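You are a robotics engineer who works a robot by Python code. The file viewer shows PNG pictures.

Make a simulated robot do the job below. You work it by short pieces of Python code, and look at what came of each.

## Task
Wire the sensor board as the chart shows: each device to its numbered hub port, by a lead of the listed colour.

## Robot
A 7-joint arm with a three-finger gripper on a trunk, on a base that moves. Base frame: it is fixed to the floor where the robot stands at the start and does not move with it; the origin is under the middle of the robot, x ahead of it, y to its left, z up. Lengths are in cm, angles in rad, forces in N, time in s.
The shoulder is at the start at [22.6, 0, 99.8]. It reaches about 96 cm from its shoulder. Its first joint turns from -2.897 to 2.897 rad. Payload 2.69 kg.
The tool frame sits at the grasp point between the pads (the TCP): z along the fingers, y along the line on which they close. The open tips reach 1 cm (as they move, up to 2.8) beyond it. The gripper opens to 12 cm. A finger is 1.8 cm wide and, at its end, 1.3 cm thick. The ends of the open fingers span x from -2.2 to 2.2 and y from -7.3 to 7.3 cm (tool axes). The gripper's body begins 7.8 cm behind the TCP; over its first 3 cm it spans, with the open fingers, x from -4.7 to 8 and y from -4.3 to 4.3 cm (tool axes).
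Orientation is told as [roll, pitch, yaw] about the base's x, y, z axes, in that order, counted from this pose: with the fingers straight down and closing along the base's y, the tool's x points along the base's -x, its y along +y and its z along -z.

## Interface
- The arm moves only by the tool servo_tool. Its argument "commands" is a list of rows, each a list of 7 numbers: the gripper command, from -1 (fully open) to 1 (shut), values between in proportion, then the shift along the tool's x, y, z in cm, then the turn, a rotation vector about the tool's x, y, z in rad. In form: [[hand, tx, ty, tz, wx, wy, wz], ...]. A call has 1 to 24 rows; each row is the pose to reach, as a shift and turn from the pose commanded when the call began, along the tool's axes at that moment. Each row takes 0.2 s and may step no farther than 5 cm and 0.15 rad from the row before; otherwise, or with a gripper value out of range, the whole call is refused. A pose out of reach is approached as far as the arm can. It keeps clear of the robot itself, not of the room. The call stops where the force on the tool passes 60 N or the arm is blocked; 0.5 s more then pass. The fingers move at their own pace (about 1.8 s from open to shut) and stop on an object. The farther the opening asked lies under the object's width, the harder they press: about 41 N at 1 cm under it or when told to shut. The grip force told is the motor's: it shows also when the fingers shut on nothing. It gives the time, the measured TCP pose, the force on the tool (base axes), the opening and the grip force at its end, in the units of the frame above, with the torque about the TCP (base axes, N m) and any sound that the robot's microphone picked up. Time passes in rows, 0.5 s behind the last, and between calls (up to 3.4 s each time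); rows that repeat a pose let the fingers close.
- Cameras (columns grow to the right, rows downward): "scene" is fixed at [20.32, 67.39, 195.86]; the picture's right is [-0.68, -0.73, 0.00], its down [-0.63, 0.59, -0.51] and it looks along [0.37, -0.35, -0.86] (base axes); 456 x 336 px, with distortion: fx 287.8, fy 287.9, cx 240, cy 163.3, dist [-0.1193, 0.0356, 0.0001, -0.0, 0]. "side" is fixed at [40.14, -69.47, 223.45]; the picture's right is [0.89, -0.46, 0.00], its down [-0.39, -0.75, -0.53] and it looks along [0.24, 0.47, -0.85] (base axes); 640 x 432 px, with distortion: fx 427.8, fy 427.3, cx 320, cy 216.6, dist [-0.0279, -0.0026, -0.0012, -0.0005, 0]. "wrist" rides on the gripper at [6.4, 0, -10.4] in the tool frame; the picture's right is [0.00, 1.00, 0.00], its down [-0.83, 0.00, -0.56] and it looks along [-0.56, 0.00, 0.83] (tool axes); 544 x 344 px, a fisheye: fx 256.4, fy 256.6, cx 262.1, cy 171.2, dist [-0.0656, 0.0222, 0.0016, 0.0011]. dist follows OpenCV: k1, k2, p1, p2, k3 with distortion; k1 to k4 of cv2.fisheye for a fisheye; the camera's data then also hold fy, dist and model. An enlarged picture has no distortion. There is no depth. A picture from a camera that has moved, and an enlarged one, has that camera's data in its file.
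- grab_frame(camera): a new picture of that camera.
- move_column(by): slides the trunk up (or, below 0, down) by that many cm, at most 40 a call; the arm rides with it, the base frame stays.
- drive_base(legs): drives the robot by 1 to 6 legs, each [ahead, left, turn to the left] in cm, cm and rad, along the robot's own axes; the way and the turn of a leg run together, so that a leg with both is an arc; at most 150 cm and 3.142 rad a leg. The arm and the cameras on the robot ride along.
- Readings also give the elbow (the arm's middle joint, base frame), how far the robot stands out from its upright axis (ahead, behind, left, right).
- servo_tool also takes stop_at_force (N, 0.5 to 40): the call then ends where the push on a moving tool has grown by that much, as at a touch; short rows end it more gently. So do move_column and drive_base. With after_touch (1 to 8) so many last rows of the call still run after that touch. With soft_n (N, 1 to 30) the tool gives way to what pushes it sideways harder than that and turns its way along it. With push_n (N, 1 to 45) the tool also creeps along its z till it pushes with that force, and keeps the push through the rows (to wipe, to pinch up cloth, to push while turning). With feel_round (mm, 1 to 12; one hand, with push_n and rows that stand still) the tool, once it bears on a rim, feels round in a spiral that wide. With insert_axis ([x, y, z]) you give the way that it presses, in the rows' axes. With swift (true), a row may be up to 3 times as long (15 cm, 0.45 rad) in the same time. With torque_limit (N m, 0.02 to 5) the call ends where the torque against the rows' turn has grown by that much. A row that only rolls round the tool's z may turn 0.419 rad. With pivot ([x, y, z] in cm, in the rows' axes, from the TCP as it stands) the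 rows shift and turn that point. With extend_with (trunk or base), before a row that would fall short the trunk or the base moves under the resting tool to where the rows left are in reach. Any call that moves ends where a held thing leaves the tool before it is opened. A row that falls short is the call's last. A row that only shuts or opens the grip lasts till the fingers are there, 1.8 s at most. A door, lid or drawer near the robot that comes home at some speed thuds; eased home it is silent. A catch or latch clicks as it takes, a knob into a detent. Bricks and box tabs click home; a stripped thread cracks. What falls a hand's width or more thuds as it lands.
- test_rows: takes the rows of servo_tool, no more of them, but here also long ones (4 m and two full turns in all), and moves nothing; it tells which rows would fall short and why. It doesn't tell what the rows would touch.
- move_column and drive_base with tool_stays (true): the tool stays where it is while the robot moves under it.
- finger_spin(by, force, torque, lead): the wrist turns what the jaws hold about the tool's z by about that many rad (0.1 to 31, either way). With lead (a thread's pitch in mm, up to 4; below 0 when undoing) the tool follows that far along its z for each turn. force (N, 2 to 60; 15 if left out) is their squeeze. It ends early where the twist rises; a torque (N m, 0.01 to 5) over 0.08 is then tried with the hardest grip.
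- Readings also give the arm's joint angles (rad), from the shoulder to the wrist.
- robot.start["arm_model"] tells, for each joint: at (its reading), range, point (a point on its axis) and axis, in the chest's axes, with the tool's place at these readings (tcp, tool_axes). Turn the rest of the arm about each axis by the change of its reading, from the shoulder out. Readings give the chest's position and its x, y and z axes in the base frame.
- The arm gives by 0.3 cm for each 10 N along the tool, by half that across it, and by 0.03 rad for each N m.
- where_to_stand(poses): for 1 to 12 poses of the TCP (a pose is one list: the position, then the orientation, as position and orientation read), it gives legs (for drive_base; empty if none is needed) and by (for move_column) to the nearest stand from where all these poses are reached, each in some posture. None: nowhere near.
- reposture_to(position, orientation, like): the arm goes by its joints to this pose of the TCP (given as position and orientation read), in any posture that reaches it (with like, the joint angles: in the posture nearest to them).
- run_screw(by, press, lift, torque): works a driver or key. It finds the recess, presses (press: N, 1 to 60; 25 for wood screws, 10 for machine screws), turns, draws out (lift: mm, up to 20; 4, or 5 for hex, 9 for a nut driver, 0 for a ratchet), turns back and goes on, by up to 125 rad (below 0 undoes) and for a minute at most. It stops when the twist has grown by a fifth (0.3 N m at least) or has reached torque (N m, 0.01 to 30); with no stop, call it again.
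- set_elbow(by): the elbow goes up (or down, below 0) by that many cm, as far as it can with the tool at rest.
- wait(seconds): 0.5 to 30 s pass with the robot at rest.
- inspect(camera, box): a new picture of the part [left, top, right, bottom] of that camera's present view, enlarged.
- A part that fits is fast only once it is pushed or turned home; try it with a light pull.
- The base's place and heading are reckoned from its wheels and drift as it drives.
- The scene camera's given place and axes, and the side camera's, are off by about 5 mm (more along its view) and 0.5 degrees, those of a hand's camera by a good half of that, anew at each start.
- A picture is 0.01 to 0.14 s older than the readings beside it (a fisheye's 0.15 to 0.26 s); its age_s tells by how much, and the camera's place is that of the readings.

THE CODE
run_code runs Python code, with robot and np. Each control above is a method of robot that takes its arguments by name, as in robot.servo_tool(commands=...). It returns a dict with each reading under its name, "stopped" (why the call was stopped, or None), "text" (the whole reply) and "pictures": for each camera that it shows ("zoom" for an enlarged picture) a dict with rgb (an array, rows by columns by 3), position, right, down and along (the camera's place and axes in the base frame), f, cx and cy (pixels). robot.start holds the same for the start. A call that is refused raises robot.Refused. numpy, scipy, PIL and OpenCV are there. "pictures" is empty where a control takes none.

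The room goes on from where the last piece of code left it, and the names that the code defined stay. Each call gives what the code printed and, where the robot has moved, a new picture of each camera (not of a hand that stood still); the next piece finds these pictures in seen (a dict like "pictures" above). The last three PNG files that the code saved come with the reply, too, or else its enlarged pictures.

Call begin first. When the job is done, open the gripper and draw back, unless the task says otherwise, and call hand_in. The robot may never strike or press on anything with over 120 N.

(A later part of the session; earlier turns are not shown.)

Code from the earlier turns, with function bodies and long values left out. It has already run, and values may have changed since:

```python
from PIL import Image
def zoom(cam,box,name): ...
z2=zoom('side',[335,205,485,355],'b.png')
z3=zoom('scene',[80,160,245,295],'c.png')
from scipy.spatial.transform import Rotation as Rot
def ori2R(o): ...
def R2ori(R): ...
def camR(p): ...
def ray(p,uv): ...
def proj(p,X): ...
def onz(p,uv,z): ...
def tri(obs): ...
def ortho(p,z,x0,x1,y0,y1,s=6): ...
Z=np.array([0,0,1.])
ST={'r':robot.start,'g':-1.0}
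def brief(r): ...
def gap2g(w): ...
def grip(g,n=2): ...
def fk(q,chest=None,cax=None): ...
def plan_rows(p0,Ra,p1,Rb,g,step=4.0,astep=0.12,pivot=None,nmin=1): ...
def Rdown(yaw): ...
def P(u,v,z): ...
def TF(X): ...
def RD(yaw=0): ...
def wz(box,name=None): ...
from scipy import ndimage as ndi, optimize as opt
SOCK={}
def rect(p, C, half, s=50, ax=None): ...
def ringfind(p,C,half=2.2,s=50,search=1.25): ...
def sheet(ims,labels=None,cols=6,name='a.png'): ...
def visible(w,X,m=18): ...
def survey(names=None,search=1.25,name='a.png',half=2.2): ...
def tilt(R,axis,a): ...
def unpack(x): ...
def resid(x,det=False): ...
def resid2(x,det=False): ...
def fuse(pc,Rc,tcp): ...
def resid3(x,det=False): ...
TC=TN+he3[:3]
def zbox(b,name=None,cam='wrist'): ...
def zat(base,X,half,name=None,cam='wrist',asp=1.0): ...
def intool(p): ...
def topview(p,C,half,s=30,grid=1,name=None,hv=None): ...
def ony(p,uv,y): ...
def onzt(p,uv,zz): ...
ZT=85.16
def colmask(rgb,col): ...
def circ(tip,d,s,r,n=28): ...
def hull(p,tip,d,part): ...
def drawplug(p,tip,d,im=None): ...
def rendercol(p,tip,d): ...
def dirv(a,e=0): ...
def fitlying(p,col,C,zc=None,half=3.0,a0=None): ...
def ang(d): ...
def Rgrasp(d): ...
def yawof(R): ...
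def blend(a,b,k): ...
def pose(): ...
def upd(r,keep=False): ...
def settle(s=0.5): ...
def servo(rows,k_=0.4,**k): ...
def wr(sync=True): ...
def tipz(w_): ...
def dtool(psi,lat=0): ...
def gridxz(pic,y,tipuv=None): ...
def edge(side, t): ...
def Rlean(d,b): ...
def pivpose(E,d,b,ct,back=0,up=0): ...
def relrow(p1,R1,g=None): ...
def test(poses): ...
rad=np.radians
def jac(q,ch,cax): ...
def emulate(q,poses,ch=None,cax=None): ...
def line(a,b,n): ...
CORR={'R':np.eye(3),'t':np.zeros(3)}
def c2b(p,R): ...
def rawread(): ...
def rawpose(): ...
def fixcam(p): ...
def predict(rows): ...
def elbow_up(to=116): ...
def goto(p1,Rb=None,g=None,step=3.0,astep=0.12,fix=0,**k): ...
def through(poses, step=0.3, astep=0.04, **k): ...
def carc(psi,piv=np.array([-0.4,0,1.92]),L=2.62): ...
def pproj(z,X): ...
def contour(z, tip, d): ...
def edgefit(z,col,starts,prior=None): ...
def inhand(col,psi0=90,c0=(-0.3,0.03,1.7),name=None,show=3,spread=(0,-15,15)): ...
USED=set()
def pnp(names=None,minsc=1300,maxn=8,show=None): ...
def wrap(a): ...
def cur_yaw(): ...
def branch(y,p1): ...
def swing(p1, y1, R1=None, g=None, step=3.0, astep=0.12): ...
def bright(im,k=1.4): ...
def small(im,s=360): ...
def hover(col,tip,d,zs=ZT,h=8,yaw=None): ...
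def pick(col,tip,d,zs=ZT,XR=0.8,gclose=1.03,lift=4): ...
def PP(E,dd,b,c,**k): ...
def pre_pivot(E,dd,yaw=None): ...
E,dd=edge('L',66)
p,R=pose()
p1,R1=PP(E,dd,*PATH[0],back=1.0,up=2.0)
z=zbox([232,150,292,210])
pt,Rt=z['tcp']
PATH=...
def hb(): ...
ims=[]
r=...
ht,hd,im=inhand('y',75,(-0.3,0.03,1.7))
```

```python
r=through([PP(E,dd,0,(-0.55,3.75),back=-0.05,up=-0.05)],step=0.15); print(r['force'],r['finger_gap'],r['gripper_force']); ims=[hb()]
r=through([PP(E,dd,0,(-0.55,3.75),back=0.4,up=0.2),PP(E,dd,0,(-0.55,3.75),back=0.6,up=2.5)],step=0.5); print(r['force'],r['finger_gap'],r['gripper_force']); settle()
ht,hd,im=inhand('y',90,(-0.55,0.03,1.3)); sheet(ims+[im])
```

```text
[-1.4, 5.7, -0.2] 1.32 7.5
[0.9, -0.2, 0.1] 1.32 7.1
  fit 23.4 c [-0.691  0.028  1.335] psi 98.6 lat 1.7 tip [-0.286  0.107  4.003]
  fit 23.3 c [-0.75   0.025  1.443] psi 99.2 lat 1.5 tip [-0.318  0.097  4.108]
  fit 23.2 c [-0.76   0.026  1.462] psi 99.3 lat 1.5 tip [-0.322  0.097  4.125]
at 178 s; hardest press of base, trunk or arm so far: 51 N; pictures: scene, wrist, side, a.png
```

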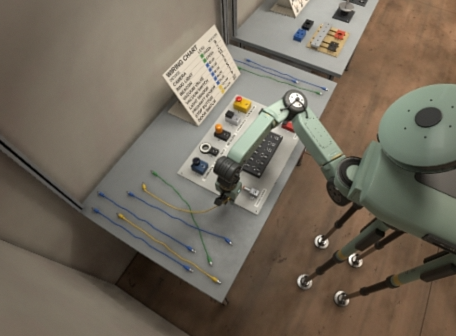

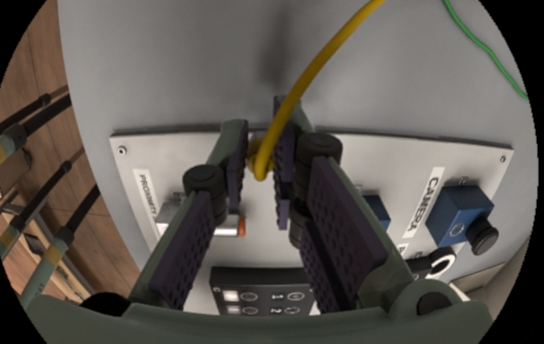

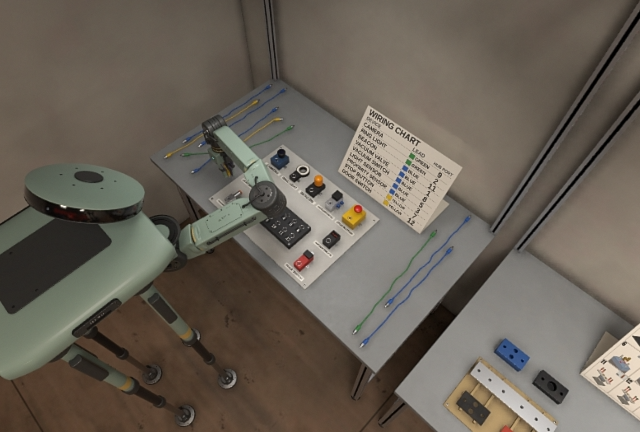

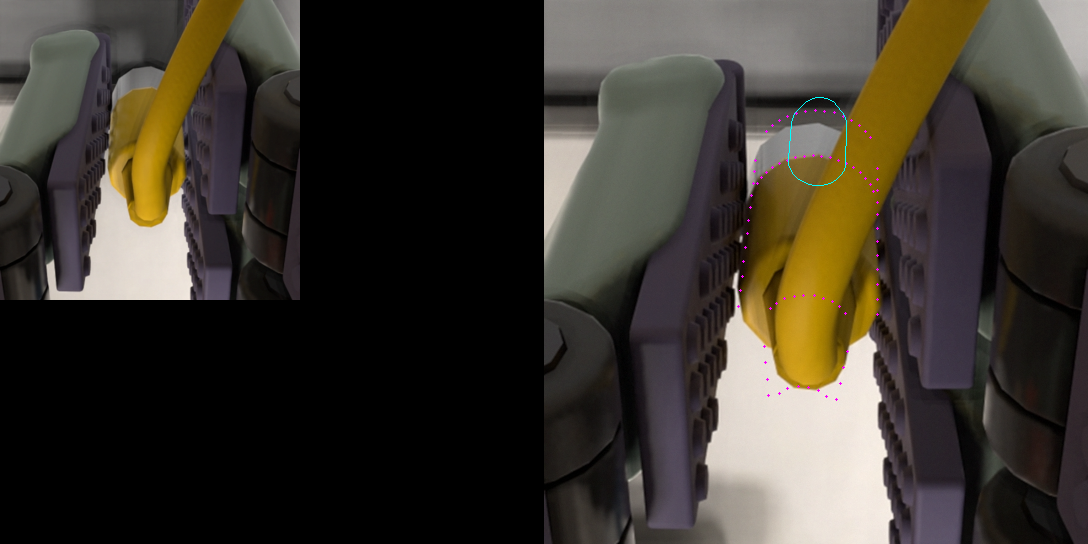

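```python
def contour(z,tip,d):
    o=np.array(z['position']); v=o-(tip-2.3*d); a=v-(v@d)*d; a/=np.linalg.norm(a); b=np.cross(d,a)
    pts=[];nrm=[];kind=[]
    def arc(s,r,t0,t1,n,sg,k):
        t=np.linspace(t0,t1,n); rv=np.outer(np.cos(t),a)+np.outer(np.sin(t),b); X=tip-s*d+r*rv; uv=pproj(z,X); tg=np.gradient(uv,axis=0); nn=np.c_[tg[:,1],-tg[:,0]]; nn/=np.linalg.norm(nn,axis=1)[:,None]
        ax=pproj(z,X+0.1*rv)-uv; nn*=np.sign((nn*ax).sum(1))[:,None]; pts.append(uv); nrm.append(nn); kind.extend([k]*n)
    def side(s0,s1,r0,r1,n,k):
        for sg in (1,-1):
            s=np.linspace(s0,s1,n); r=np.linspace(r0,r1,n); X=tip-np.outer(s,d)+np.outer(r,sg*b+0.1*a); uv=pproj(z,X); nn=pproj(z,X+0.1*sg*b)-uv; nn/=np.linalg.norm(nn,axis=1)[:,None]; pts.append(uv); nrm.append(nn); kind.extend([k]*n)
    arc(1.0,0.635,-1.1,1.1,16,1,0); arc(1.8,0.635,-1.15,1.15,18,1,1)
    arc(3.6,0.40,-1.2,1.2,8,1,2)
    arc(3.5,0.635,1.7,2.45,8,1,1); arc(3.5,0.635,-2.45,-1.7,8,1,1); arc(4.58,0.28,1.9,2*np.pi-1.9,10,1,1)
    side(1.1,1.7,0.635,0.635,2,0); side(1.9,3.4,0.635,0.635,5,1)
    return np.vstack(pts),np.vstack(nrm),np.array(kind)
def inhand(col,psi0=90,c0=(-0.55,0.03,1.35),name=None,show=2,spread=(0,-10,10),tz=None,z=None):
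    z=z or intool(zbox([212,110,312,210])); c0=np.array(c0,float); vd=(c0-TC)/np.linalg.norm(c0-TC); pv=np.cross(vd,[0,1,0])
    starts=[np.r_[c0+k*pv,rad(psi0+a),0] for a in spread for k in (0,-0.25,0.25)]
    def prior(x):
        c=(x[4]/0.05)**2+((x[1]-0.03)/0.2)**2
        if tz is not None: c+=((x[2]+2.7*np.sin(x[3])-tz)/0.12)**2
        return c
    tip,d,res,im=edgefit(z,col,starts,prior=prior)
    for f,x in res[:show]: print('  fit %.1f c'%-f,x[:3],'psi %.1f lat %.1f'%(np.degrees(x[3]),np.degrees(x[4])),'tip',x[:3]+2.7*dtool(x[3],x[4]))
    if name: Image.fromarray(im).save(name)
    ST['z']=z
    return tip,d,im
ht,hd,im1=inhand('y',z=ST['z'],show=4); ht,hd,im2=inhand('y',z=ST['z'],tz=4.05,show=4); sheet([im1,im2])
```

```text
fit 38.2 c [-0.616  0.021  1.384] psi 87.3 lat -0.4 tip [-0.741  0.001  4.081]
  fit 37.7 c [-0.615  0.028  1.391] psi 87.6 lat -0.0 tip [-0.73   0.028  4.088]
  fit 37.7 c [-0.615  0.028  1.39 ] psi 87.6 lat -0.0 tip [-0.729  0.028  4.088]
  fit 37.7 c [-0.613  0.029  1.387] psi 87.5 lat -0.0 tip [-0.729  0.028  4.085]
  fit 38.2 c [-0.6    0.022  1.358] psi 87.2 lat -0.4 tip [-0.73   0.003  4.055]
  fit 38.2 c [-0.598  0.022  1.355] psi 87.2 lat -0.4 tip [-0.729  0.003  4.052]
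  fit 38.2 c [-0.606  0.022  1.368] psi 87.3 lat -0.4 tip [-0.733  0.003  4.065]
  fit 37.7 c [-0.605  0.027  1.369] psi 87.3 lat -0.1 tip [-0.73   0.021  4.066]
at 178 s; hardest press of base, trunk or arm so far: 51 N; pictures: a.png
```

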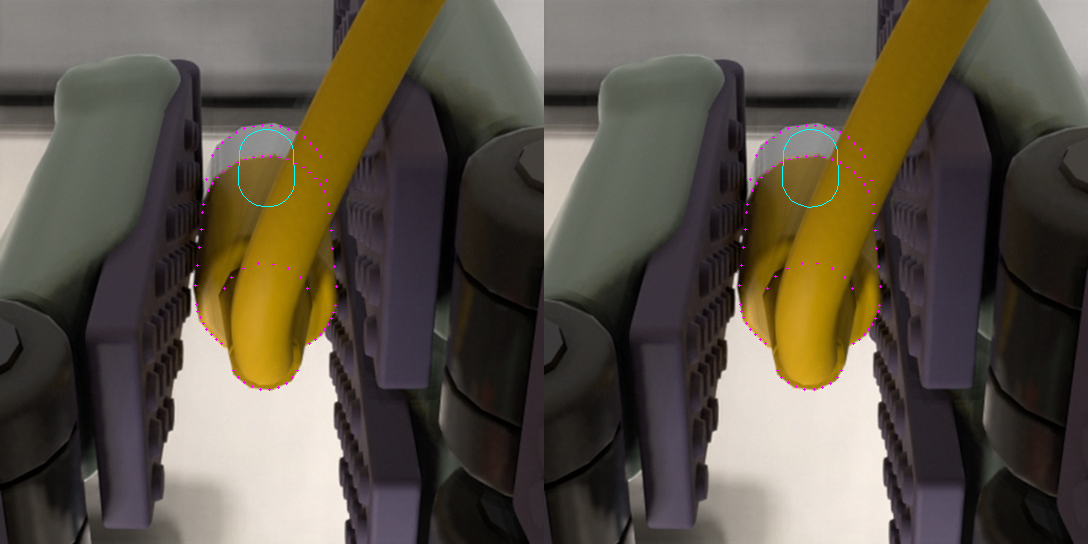

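```python
for n,pic,pl in [('y1',z3,[(154,35),(215,64),(262,78),(315,108),(390,163)]),('g',z3,[(209,26),(262,68),(300,103),(325,167),(352,254)]),('bA',z3,[(153,72),(205,103),(290,145),(400,211)]),('bB',z3,[(77,78),(200,148),(316,219)]),('y2',z3,[(124,131),(235,200),(300,243),(375,295)]),('bC',z3,[(62,118),(185,189),(309,267)]),('gR',z2,[(393,72),(280,212),(154,374)]),('bR1',z2,[(494,30),(375,163),(246,296)]),('bR2',z2,[(443,119),(313,266),(174,413)])]:
    X=np.array([onz(pic,uv,86.3) for uv in pl]); print(n,round(np.linalg.norm(np.diff(X,axis=0),axis=1).sum(),1),TF(X[0])[:2],TF(X[-1])[:2])
r=grip(gap2g(0.55),3); brief(r); settle()
ht,hd,im=inhand('y',tz=4.05)
s=robot.grab_frame(camera='side')['pictures']['side']; a=zbox([150,75,330,215],cam='side')
sheet([small(im,435),a['rgb']])
```

```text
y1 50.8 [111.927  29.412] [61.431 29.437]
g 51.3 [104.171  22.992] [59.374 44.845]
bA 51.1 [107.123  35.387] [56.072 35.507]
bB 51.0 [118.259  42.825] [67.232 43.051]
y2 51.0 [104.162  46.435] [53.207 48.226]
bC 51.0 [115.164  49.768] [64.19  49.666]
gR 51.0 [103.893 -52.849] [ 53.123 -57.324]
bR1 51.1 [118.486 -58.481] [ 67.386 -58.787]
bR2 51.3 [102.746 -61.465] [ 51.47  -61.812]
t 178.5 pos [56.14, 40.75, 91.63] ori [-0.002, -0.001, -1.242] F [0.3, -1.0, -0.6] T [-0.01, 0.01, 0.01] gap 1.31 gf 23.0 stop None
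  fit 37.3 c [-0.597  0.028  1.363] psi 87.1 lat -0.0 tip [-0.732  0.026  4.059]
  fit 37.3 c [-0.598  0.028  1.364] psi 87.1 lat -0.0 tip [-0.733  0.027  4.061]
at 179 s; hardest press of base, trunk or arm so far: 51 N; pictures: scene, wrist, side, a.png
```

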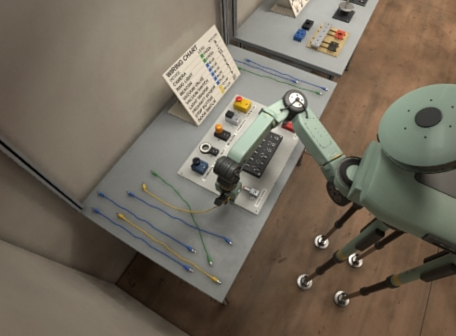

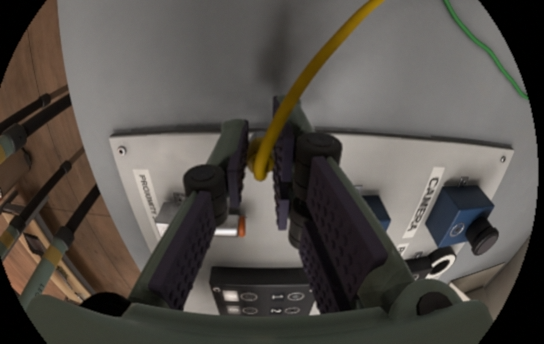

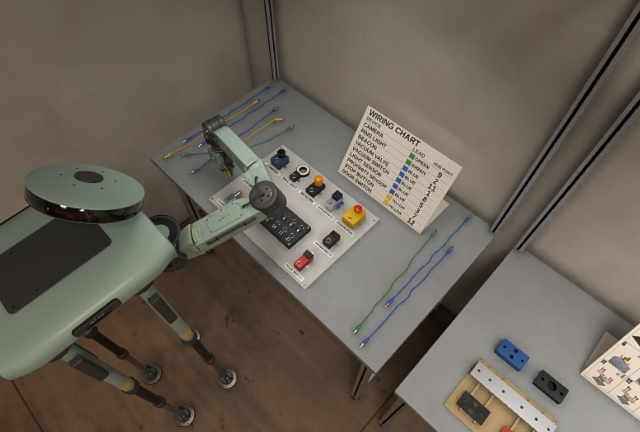

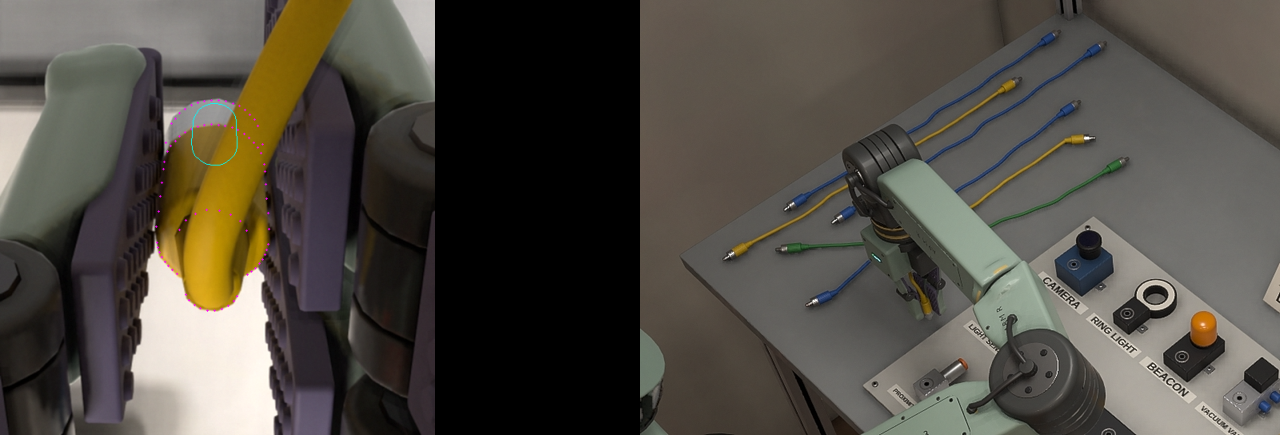

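```python
def RT(yaw,gam,az=0): return tilt(RD(yaw),-dirv(az+np.pi/2),gam)
def check(ws,n=8):
    a=pose(); seq=[]
    for b in ws: seq+=line(a,b,n); a=b
    o=emulate(ST['r']['joint angles'],seq)
    for k in range(len(ws)):
        s=o[k*n:(k+1)*n]; print(k,'q',s[-1][0].round(2),'elb',TF(s[-1][1]).round(0),'minz %.0f'%min(x[1][2] for x in s),'err %.2f'%max(x[2] for x in s),'wrist',TF(s[-1][3]).round(0))
ws=[(P(74,26,106),RT(-1.57,0.2)),(P(78,28,122),RT(-1.57,0.8)),(P(74,26,142),RT(-1.57,1.3)),(P(66,0,144),RT(-1.57,1.4)),(P(70,-35,144),RT(-1.9,1.4,-0.4)),(P(86,-42,140),RT(-2.0,1.3,-0.5)),(P(80,-43,122),RT(-2.4,0.7,-0.5)),(P(64,-42,104),RD(-2.8))]
check(ws); print(test(ws[:5]))
```

```text
0 q [ 0.39  2.09 -1.35  1.61 -1.23  1.69 -0.26] elb [ 58.  -8. 121.] minz 116 err 0.00 wrist [ 69.  26. 129.]
1 q [ 0.31  2.16 -1.14  1.58 -1.75  1.78 -0.28] elb [ 57.  -5. 124.] minz 123 err 0.00 wrist [ 61.  28. 138.]
2 q [ 0.16  2.16 -0.82  1.53 -2.37  1.97 -0.58] elb [ 57.  -1. 125.] minz 124 err 0.00 wrist [ 51.  26. 148.]
3 q [ 0.79  1.97 -0.26  1.91 -2.11  2.01 -0.8 ] elb [ 52. -21. 120.] minz 120 err 0.01 wrist [ 43.  -0. 148.]
4 q [ 1.17  1.75 -0.2   1.57 -2.32  1.72 -1.37] elb [ 43. -31. 113.] minz 113 err 0.00 wrist [ 49. -26. 148.]
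5 q [ 0.99  1.82 -0.42  1.07 -2.5   1.42 -1.45] elb [ 49. -27. 115.] minz 113 err 0.00 wrist [ 66. -31. 146.]
6 q [ 1.03  1.66 -0.39  1.14 -2.43  1.95 -1.09] elb [ 48. -29. 110.] minz 110 err 0.00 wrist [ 67. -36. 140.]
7 q [ 1.57  1.78 -1.17  1.35 -1.44  2.01 -0.47] elb [ 32. -34. 112.] minz 109 err 0.00 wrist [ 64. -42. 128.]
every row is in reach
at 179 s; hardest press of base, trunk or arm so far: 51 N; pictures: scene, wrist, side
```

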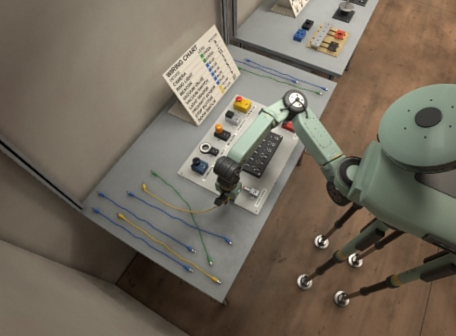

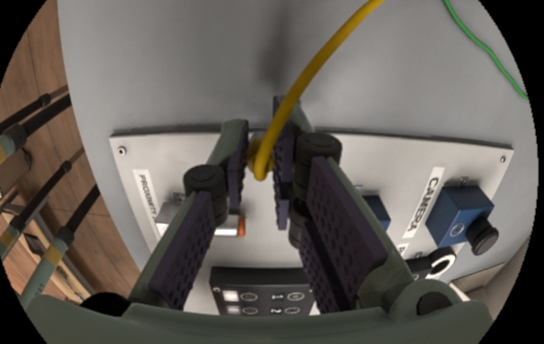

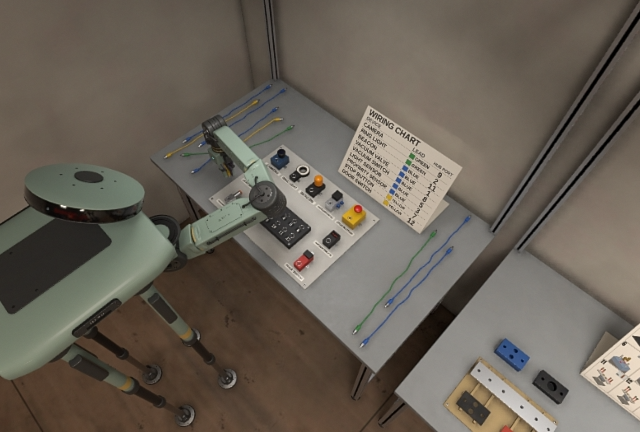

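```python
for p,R in ws[:3]: r=goto(p,R,step=1.8,astep=0.08)
r=settle(1.5); brief(r); print(r['joint angles'])
s=robot.grab_frame(camera='side')['pictures']['side']; zbox([140,20,340,220],'a.png',cam='side');
```

```text
t 188.8 pos [62.13, 47.63, 141.96] ori [1.297, -0.008, -1.252] F [-0.4, 0.4, -0.6] T [-0.02, -0.03, 0.01] gap 1.31 gf 23.5 stop None
[0.159, 2.164, -0.805, 1.522, -2.372, 1.976, -0.6]
at 189 s; hardest press of base, trunk or arm so far: 51 N; pictures: scene, wrist, side, a.png
```

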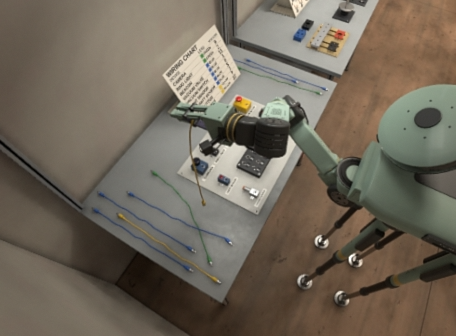

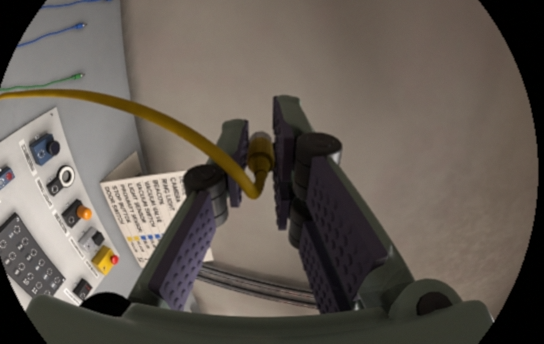

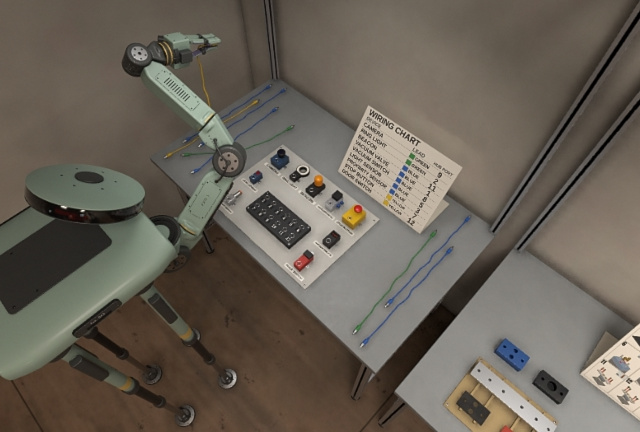

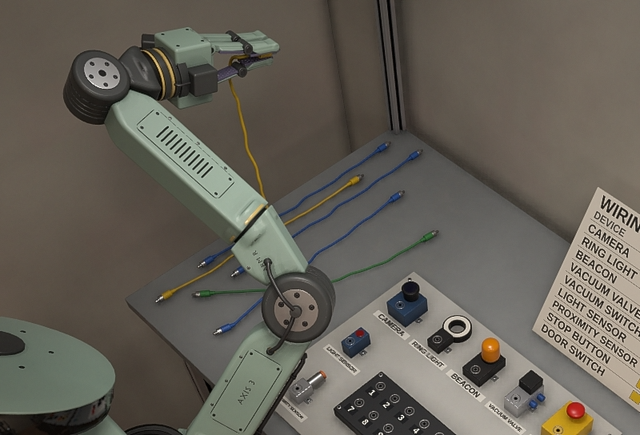

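```python
for p,R in ws[3:5]+[(P(86,-45,140),RT(-2.0,1.3,-0.5))]: r=goto(p,R,step=1.8,astep=0.08)
r=settle(2); brief(r); print(r['joint angles'])
a=zbox([320,100,560,330],cam='side'); b=zbox([190,0,360,130],cam='scene'); sheet([a['rgb'],b['rgb']])
```

```text
t 207.7 pos [95.66, -16.21, 140.16] ori [1.3, -0.074, -1.735] F [0.9, 0.4, -0.5] T [0.0, 0.03, -0.01] gap 1.31 gf 23.0 stop None
[1.114, 1.916, -0.618, 0.941, -2.25, 1.267, -1.433]
at 208 s; hardest press of base, trunk or arm so far: 51 N; pictures: scene, wrist, side, a.png
```

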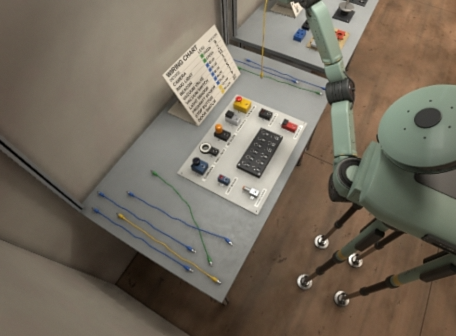

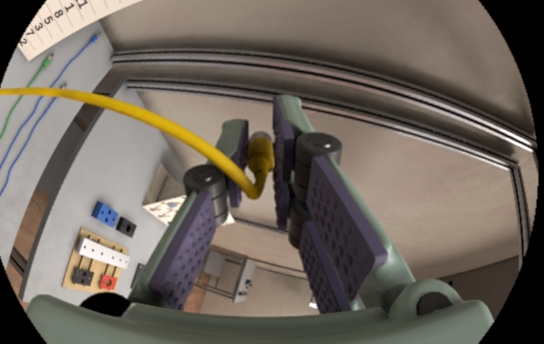

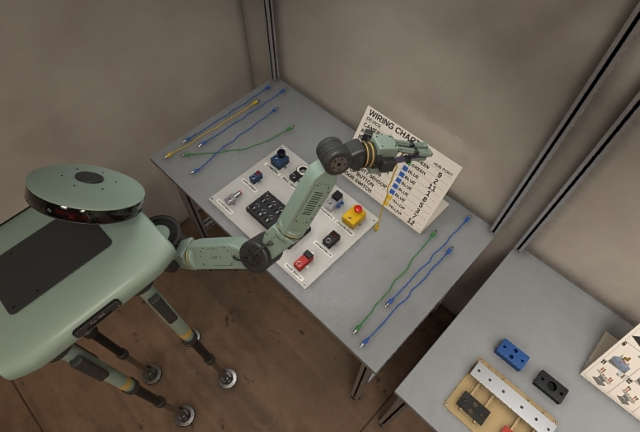

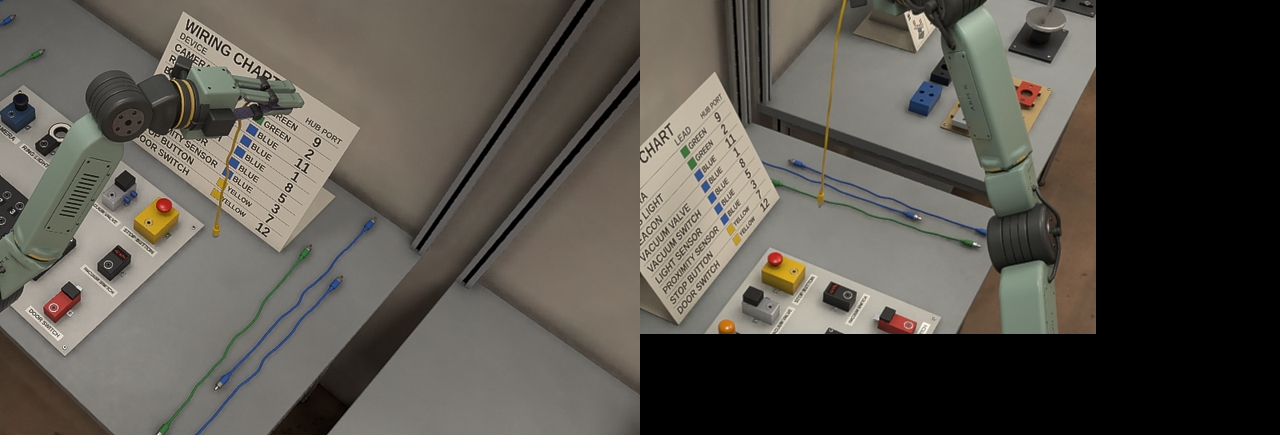

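```python
FC={}
def applyfc(p,cam):
    if cam in FC:
        x=FC[cam]; Rc=Rot.from_rotvec(x[3:]).as_matrix()@camR(p); p['position']=np.array(p['position'])+x[:3]; p['right'],p['down'],p['along']=Rc.T
    return p
def zbox(b,name=None,cam='wrist'):
    p=robot.inspect(camera=cam,box=[int(round(x)) for x in b])['pictures']['zoom']
    fixcam(p) if cam=='wrist' else applyfc(p,cam)
    if name: Image.fromarray(p['rgb']).save(name)
    return p
def fx(cam): return applyfc(robot.grab_frame(camera=cam)['pictures'][cam],cam)
for cam in ('scene','side'):
    s=fx(cam); obs=[]
    for n in ('camera','ring','beacon','stop','vac','door','prox','light','valve','1','12','6','7'):
        z=zat(s,SOCK[n],8,cam=cam); Xc,sc,im=ringfind(z,SOCK[n],half=3.0,search=1.85)
        if sc>750: obs.append((n,camR(z).T@((Xc-z['position'])/np.linalg.norm(Xc-z['position'])))); print(n,round(sc),TF(Xc-SOCK[n])[:2],end='; ')
    X=np.array([SOCK[o[0]] for o in obs]); D=np.array([o[1] for o in obs])
    def res(x):
        c=(X-s['position']-x[:3])@(Rot.from_rotvec(x[3:]).as_matrix()@camR(s)); c/=np.linalg.norm(c,axis=1)[:,None]
        return np.r_[((c-D)/0.0003).ravel(),x[:3]/1.0,x[3:]/0.012]
    o=opt.least_squares(res,np.zeros(6),loss='cauchy'); FC[cam]=o.x; print('\n',cam,o.x,np.abs(res(o.x)[:-6]).reshape(-1,3).max(1).round(1))
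a=zbox([320,100,560,330],cam='side'); b=zbox([190,0,360,130],cam='scene')
X,e=tri([(a,(216,233)),(b,(181,200))]); print(TF(X),e); sheet([small(a['rgb'],200),small(b['rgb'],200)])
```

```text
camera 1974 [-0.386 -1.887]; ring 2034 [-0.55  -1.865]; beacon 1762 [-0.705 -1.871]; vac 2111 [-1.052 -1.631]; door 2216 [-1.014 -1.378]; prox 1448 [-0.334 -1.487]; light 2402 [-0.364 -1.692]; 1 2458 [-0.55  -1.631]; 12 2425 [-0.834 -1.513]; 6 2420 [-0.846 -1.609]; 7 2470 [-0.54  -1.549]; 
 scene [-0.751  1.05   0.206 -0.     0.001  0.017] [0.1 0.3 0.2 0.3 0.4 0.7 0.1 0.3 0.3 0.2 0.2]
camera 1893 [-1.164 -1.126]; ring 2408 [-1.238 -1.066]; stop 1277 [-1.485 -1.   ]; vac 2530 [-1.449 -0.891]; door 2297 [-1.388 -0.748]; prox 1440 [-1.036 -0.784]; light 1989 [-1.097 -0.971]; valve 1306 [-1.416 -1.052]; 1 2450 [-1.17  -0.911]; 7 2441 [-1.164 -0.849]; 
 side [ 0.72   0.621 -0.031  0.002 -0.006  0.008] [0.2 0.3 0.4 0.2 0.3 0.3 0.2 0.2 0.1 0.1]
[ 86.989 -40.271  98.03 ] [0.899, 0.899]
at 223 s; hardest press of base, trunk or arm so far: 51 N; pictures: a.png
```

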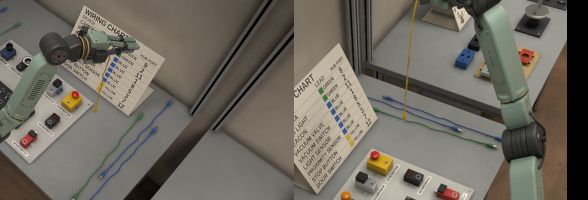

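```python
ws=[(P(87,-47,130),RT(-2.0,1.15,-0.5)),(P(79,-46,122),RT(-2.3,0.8,-0.5)),(P(66,-44,109),RT(-2.7,0.25,-0.5)),(P(58,-38,99),RD(-3.2)),(P(59,-28,96),RD(-3.5))]
for p,R in ws: r=goto(p,R,step=1.6,astep=0.07)
r=settle(); brief(r); print(r['joint angles'],r['elbow']); w=wr()
ht,hd,im=inhand('y',tz=4.05)
a=zbox([270,200,460,360],cam='side'); sheet([small(im,435),a['rgb']])
```

```text
t 238.4 pos [64.88, -8.36, 96.07] ori [-0.008, 0.004, 3.097] F [-0.3, 0.0, -0.2] T [-0.01, -0.01, 0.0] gap 1.31 gf 23.5 stop None
[1.841, 1.909, -1.325, 1.988, -1.155, 1.639, 0.579] [32.43, -24.24, 115.34]
  fit 28.8 c [-0.576  0.024  1.335] psi 87.5 lat -0.5 tip [-0.696  0.     4.033]
  fit 28.7 c [-0.571  0.025  1.325] psi 87.4 lat -0.5 tip [-0.692  0.     4.023]
at 239 s; hardest press of base, trunk or arm so far: 51 N; pictures: scene, wrist, side, a.png
```

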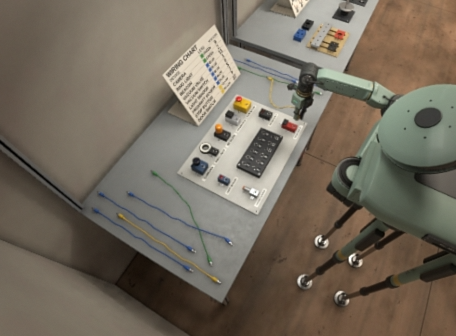

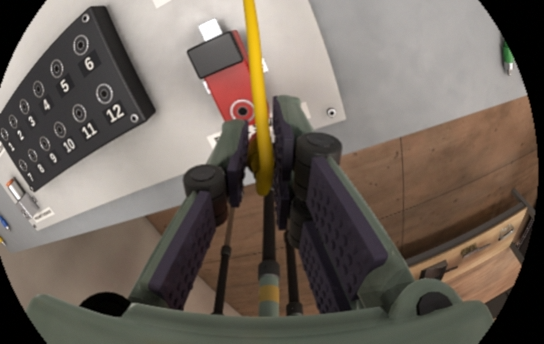

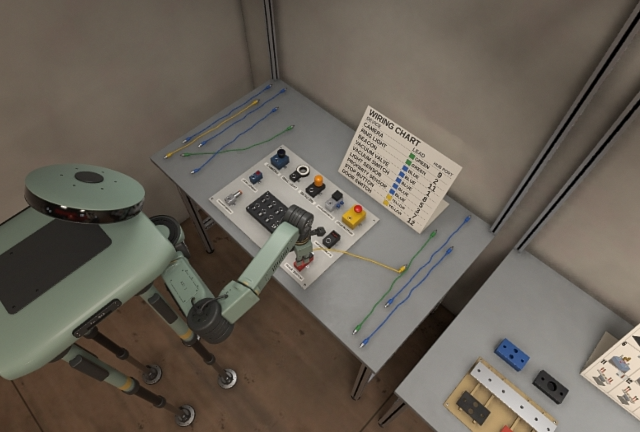

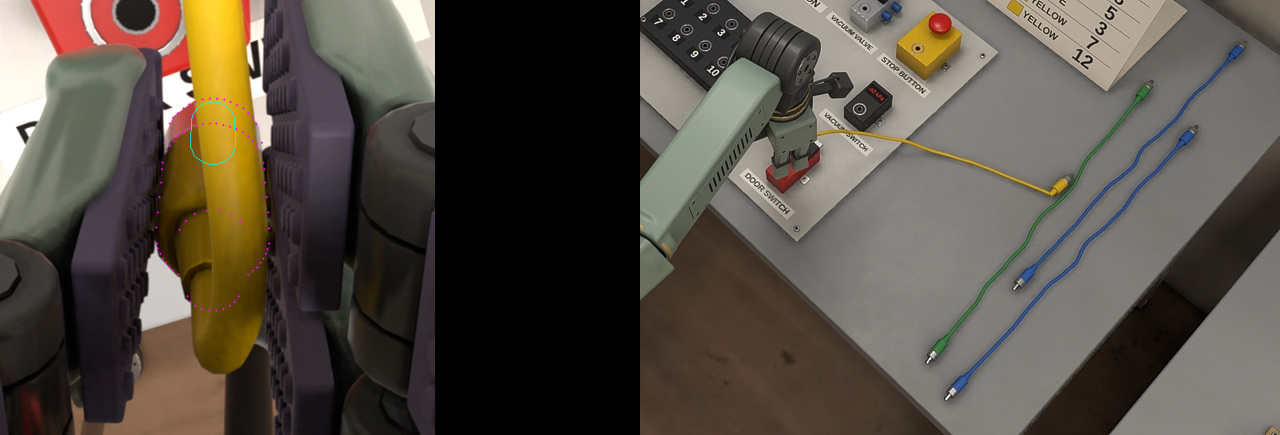

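```python
def Rins(yaw,hd):
    a=np.cross(hd,[0,0,1.]); s=np.linalg.norm(a)
    return RD(yaw)@(Rot.from_rotvec(a/s*np.arcsin(s)).as_matrix() if s>1e-6 else np.eye(3))
def over(name,yaw,ht,hd,h):
    R=Rins(yaw,hd); return SOCK[name]+Z*h-R@ht,R
def tipnow(ht,raw=True):
    p,R=rawpose() if raw else pose(); return p+R@ht
def locate(names,maxn=5):
    o=pnp(names,maxn=maxn)
    if o is not None:
        p,R=pose(); ST['est']=(p+o[0][:3],Rot.from_rotvec(o[0][3:]).as_matrix()@R)
    return o
ht=np.array([-0.72,0.015,4.05]); hd=dtool(rad(87.2))
goto(*over('12',-3.9,ht,hd,4),step=1.6); goto(*over('12',-3.9,ht,hd,1.2),step=1); settle()
locate(['6','5','4','11','10','9','door','vac','3'])
goto(*over('12',-3.9,ht,hd,0.4),k_=0); settle(); ims=[hb()]
print(TF(tipnow(ht)-SOCK['12']))
p,R=pose(); dn=R.T@(-Z)
r=servo([[ST['g'],*(dn*0.1*k),0,0,0] for k in range(1,17)],stop_at_force=5); print(r['text']); print(TF(tipnow(ht)-SOCK['12'])); ims.append(hb())
s=fx('side'); ims.append(small(zat(s,SOCK['12']+Z*2,7,cam='side')['rgb'],300)); s=fx('scene'); ims.append(small(zat(s,SOCK['12']+Z*2,7,cam='scene')['rgb'],300)); sheet(ims)
```

```text
pnp n 5 dpos(uvz) [-0.06  -0.034 -0.097] drot mrad [ 0.508 -0.533  0.368] rms 0.52
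[-0.168 -0.132  0.382]
t: 247.5
position: [67.61, 4.09, 91.95]
orientation: [-0.004, 0.048, 2.706]
force: [-0.2, 0.2, -2.7]
torque: [-0.01, 0.01, 0.02]
finger_gap: 1.32
gripper_force: 23.6
joint angles: [1.559, 1.88, -1.384, 2.101, -1.257, 1.555, 1.34]
elbow: [41.91, -21.71, 114.25]
joints allow a turn about the tool's z of: [0.698, -4.363]
trunk travel left (down, up): [-60.4, 0.9]
robot x, y, heading: [5.25, 1.74, 0.337]
stands out: [66.1, 30.6, 30.6, 41.6]
chest position: [17.51, 6.01, 102.83]
chest axes: [[0.9454, 0.3258, -0.0001], [-0.3258, 0.9454, 0.0], [0.0001, 0.0, 1.0]]
hardest press of base, trunk or arm so far: 51 N
stops so far: 1
stopped in row 13: the force on the tool changed by as much as was asked; the commanded pose now lies on the row's line, as far along as the tool got
[-0.155 -0.189 -0.518]
at 248 s; hardest press of base, trunk or arm so far: 51 N; pictures: scene, wrist, side, a.png
```

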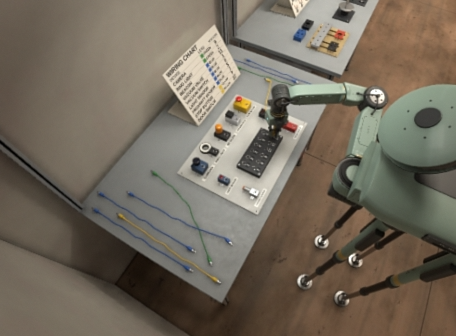

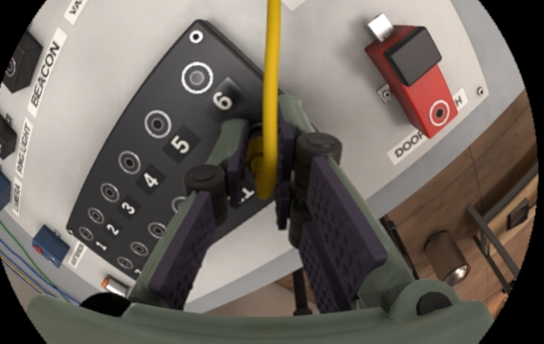

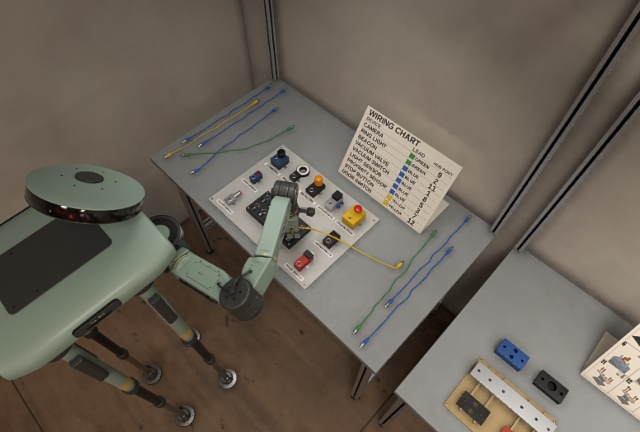

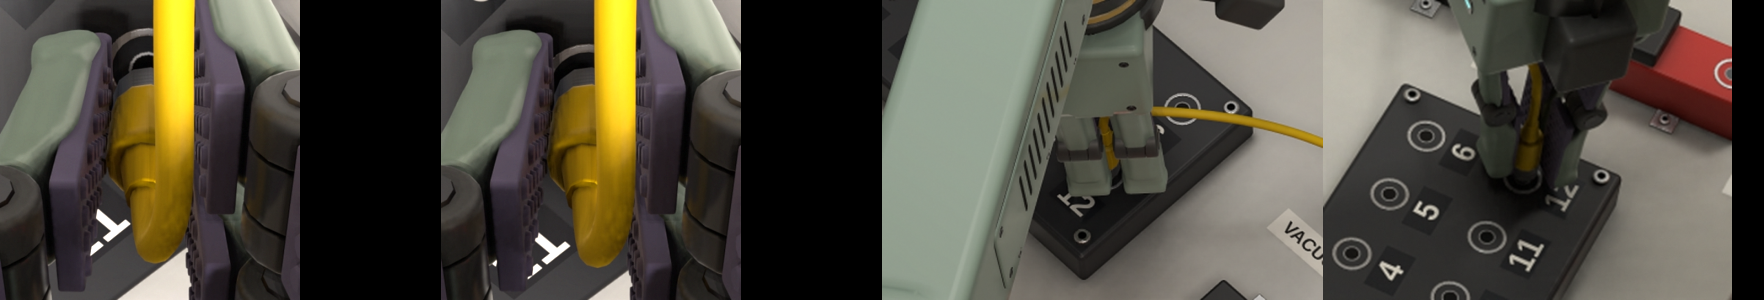

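```python
def extra(r):
    keys=('t:','position','orientation','force','mean force','torque','finger_gap','gripper_force','joint','elbow','trunk','robot x','stands','chest','hardest','stops so')
    return [l for l in r['text'].split('\n') if not l.startswith(keys)]
p,R=pose(); dn=R.T@(-Z)
r=servo([[ST['g'],*(dn*0.07*k),0,0,0] for k in range(1,19)],stop_at_force=16); print(r['force'],extra(r)); print(TF(tipnow(ht)-SOCK['12'])); ims=[hb()]; print(ST['r']['mean force'])
s=fx('scene'); ims.append(small(zat(s,SOCK['12']+Z*2,5,cam='scene')['rgb'],300)); sheet(ims)
```

```text
>> heard: snap
[2.0, 0.9, 13.5] ['heard: snap']
[-0.103 -0.078 -1.149]
[1.72, 0.97, 14.06]
at 252 s; hardest press of base, trunk or arm so far: 51 N; pictures: scene, wrist, side, a.png
```

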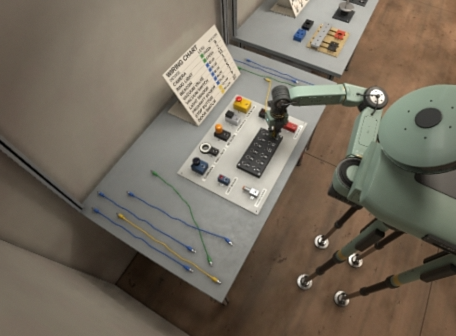

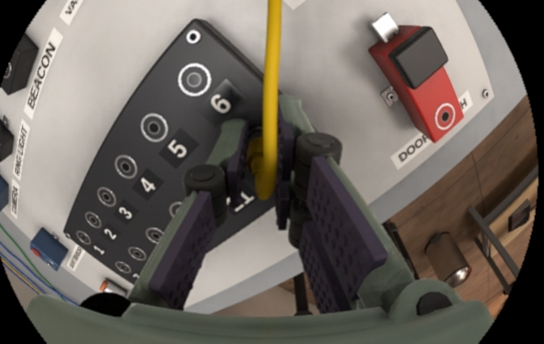

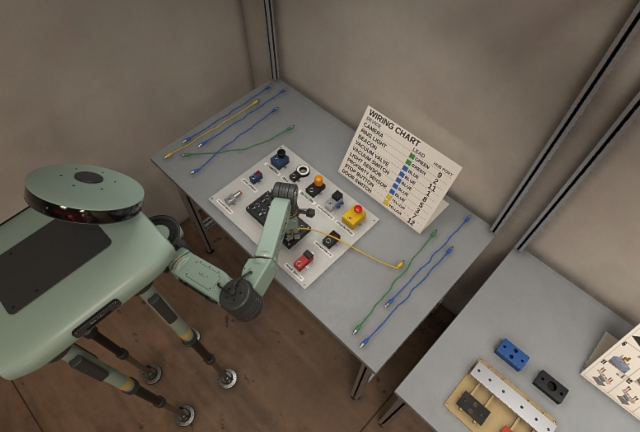

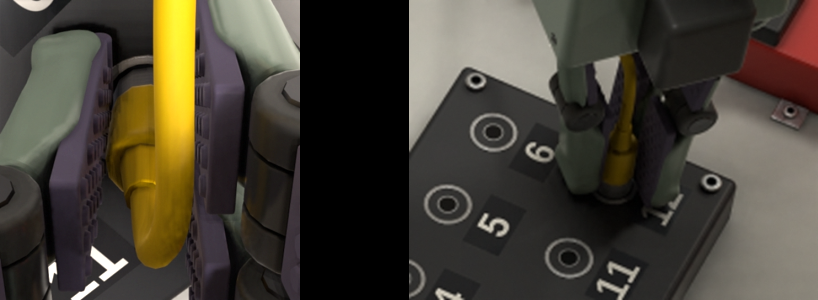

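```python
def tug():
    p,R=pose(); up=R.T@Z; f=ST['r'].get('mean force',ST['r']['force'])[2]
    d=max(f,0)*0.034+0.14
    servo([[ST['g'],*(up*d*k/3),0,0,0] for k in (1,2,3)],k_=0); r=settle(); print('tug',r['mean force'],TF(rawpose()[0]),extra(r))
    servo([[ST['g'],*(-up*0.14),0,0,0]],k_=0)
def release(h=6,gap=2.0):
    r=grip(gap2g(gap),3); upd(r); p,R=pose(); r=goto(p+Z*h,step=1.0,stop_at_force=5)
    print('released',r['force'],r['stopped'])
tug(); release(8); USED.add('12')
goto(P(70,-30,103),RD(-3.6),g=gap2g(3.5)); settle(); w=wr()
s=fx('scene'); a=zat(s,SOCK['12']+Z*2,6,cam='scene'); b=zbox([270,200,460,360],cam='side'); sheet([small(a['rgb'],435),b['rgb']])
```

```text
tug [0.9, 0.47, -0.33] [ 65.545 -17.016  91.32 ] []
released [0.2, -0.5, 0.6] None
at 260 s; hardest press of base, trunk or arm so far: 51 N; pictures: scene, wrist, side, a.png
```

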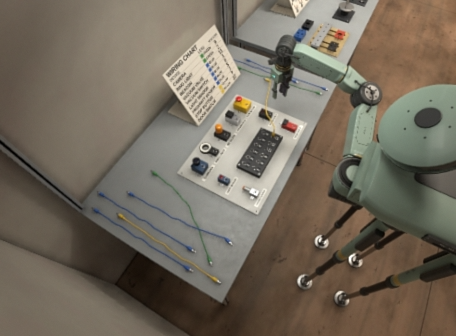

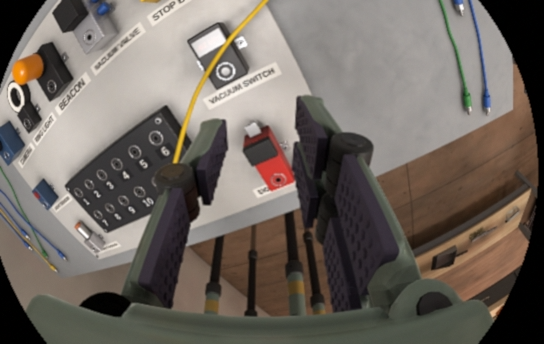

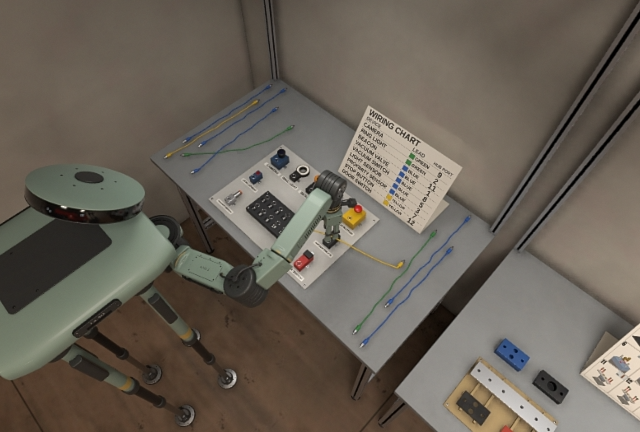

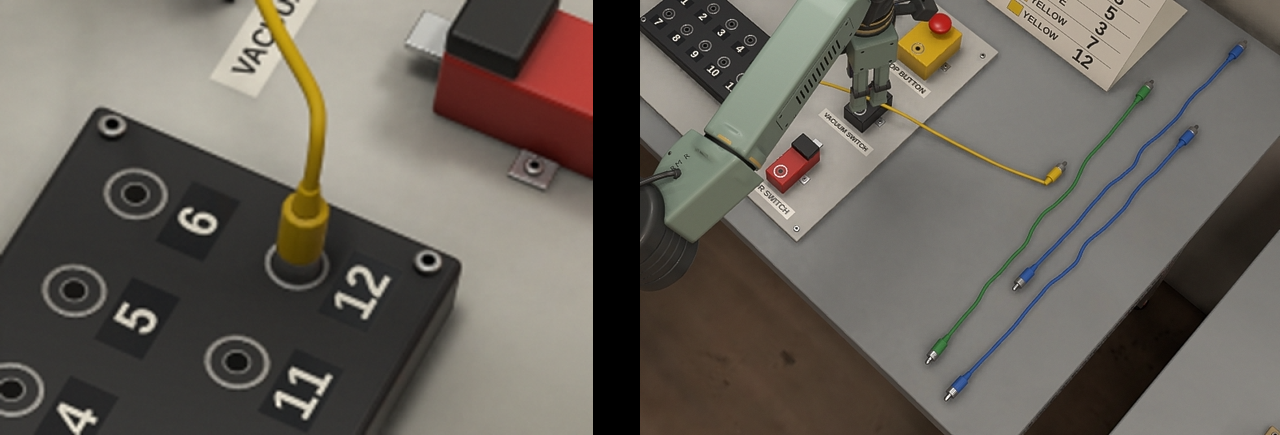

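```python
def register(views,names=None):
    A=[];B=[];W=[]
    for k,(p,y) in enumerate(views):
        swing(p,y,g=-1); settle()
        if k==0: coarse()
        o=pnp(names,maxn=8)
        if o is None: continue
        x,pt=o; dR=Rot.from_rotvec([0,0,x[5]]).as_matrix(); g=1/(len(A)+1); A.append(x)
        dR=Rot.from_rotvec([0,0,x[5]*g]).as_matrix(); CORR['t']=dR@(CORR['t']-pt)+pt+x[:3]*g; CORR['R']=dR@CORR['R']; ST['est']=rawpose()
def coarse():
    w=wr(); A=[];B=[]
    for n in ('door','vac','stop','valve','beacon','ring','camera','light','prox','4','6','10','1','7'):
        if n in USED or not visible(w,SOCK[n]): continue
        z=zat(w,SOCK[n],3.3); Xc,sc,im=ringfind(z,SOCK[n],half=2.9,search=1.8)
        if sc>1300: A.append(Xc); B.append(SOCK[n])
        if len(A)>=6: break
    A=np.array(A);B=np.array(B); a=A-A.mean(0); b=B-B.mean(0)
    th=np.arctan2((a[:,0]*b[:,1]-a[:,1]*b[:,0]).sum(),(a[:,:2]*b[:,:2]).sum()); dR=Rot.from_rotvec([0,0,th]).as_matrix(); t=B.mean(0)-dR@A.mean(0)
    print('coarse n',len(A),'shift',TF(B.mean(0)-A.mean(0)),'rot %.4f'%th,'res %.2f'%np.abs(A@dR.T+t-B).max())
    CORR['t']=dR@CORR['t']+t; CORR['R']=dR@CORR['R']; ST['est']=rawpose()
def shoulder(): return TF(CORR['R']@fk(ST['r']['joint angles'])[2][1]+CORR['t'])
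def drive(a,l,t=0):
    r=upd(robot.drive_base(legs=[[a,l,t]])); print('drive',r['stopped'],r['robot x, y, heading'],'shoulder',shoulder()); return r
goto(P(68,-5,110),RD(-3.0)); drive(3,-22)
register([(P(76,-16,106),-3.0),(P(74,-10,106),-2.0)])
s=fx('side'); b=zbox([270,200,460,360],'a.png',cam='side')
```

```text
drive None [15.63, -18.57, 0.331] shoulder [ 31.639 -21.986 102.782]
coarse n 6 shift [ 0.045 -0.142  0.   ] rot -0.0012 res 0.11
pnp n 8 dpos(uvz) [-0.036  0.039 -0.106] drot mrad [-0.848  0.528  0.135] rms 0.10
pnp n 8 dpos(uvz) [-0.022 -0.012  0.165] drot mrad [0.298 0.309 0.918] rms 0.16
at 270 s; hardest press of base, trunk or arm so far: 51 N; pictures: scene, wrist, side, a.png
```

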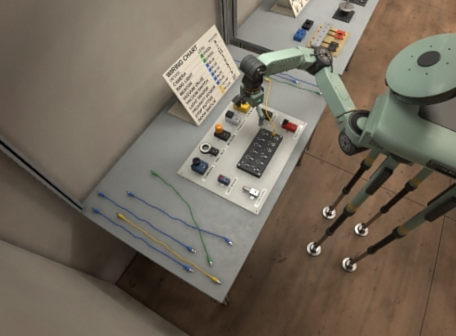

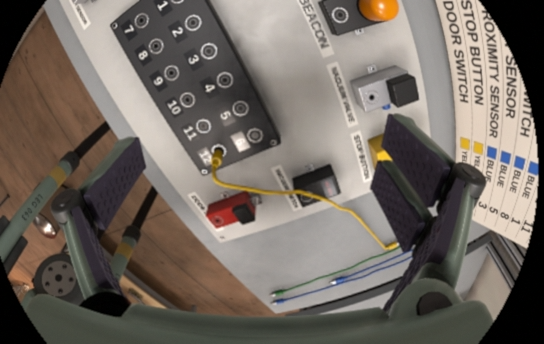

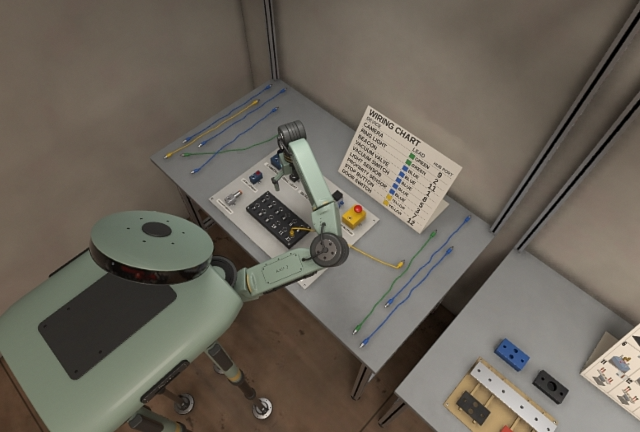

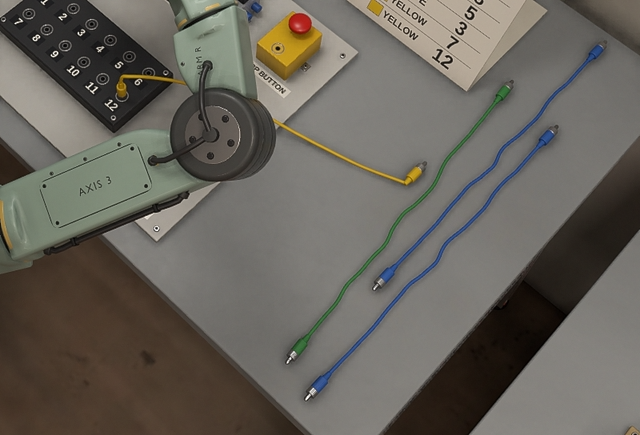

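```python
def branch(y,p1):
    t=TF(p1)-shoulder(); c=-2.1+0.9*np.arctan2(t[1],t[0]); return c+wrap(y-c)
def findplug(col,guess,cam='side',zs=ZT,half=4):
    s=fx(cam); z=zat(s,np.r_[guess[:2],zs+.65],8,cam=cam); tip,d,q=fitlying(z,col,guess,zc=zs+.65,half=half); print('find',TF(tip),round(ang(d),2),round(q,2)); return tip,d
g=onz(b,(414,174),ZT+.65); tip,d=findplug('y',g)
goto(P(76,-35,106),RD(-1.2),g=gap2g(3.5))
tip,d,q,im=hover('y',tip,d); print(ST['r']['joint angles'])
w=wr(); sheet([small(im,400),topview(w,tip-2.5*d,8,s=25,grid=2)])
```

```text
find [ 88.03  -51.275  85.81 ] 0.0 0.87
  >> out of reach, approached as far as the arm can: row 11 (row 11: joint 6, 7 at its end (1 is at the shoulder); short by 0.9 cm and 0.052 rad)
SHORT 0.8698460940763071 0.05427051106405041 [1.052, 1.88, -1.257, 1.04, -1.447, 1.988, -3.012]
hover [ 88.009 -51.242  85.81 ] 0.006 0.93
[1.161, 1.766, -1.445, 1.258, -1.421, 1.745, -2.951]
at 277 s; hardest press of base, trunk or arm so far: 51 N; pictures: scene, wrist, side, a.png
```

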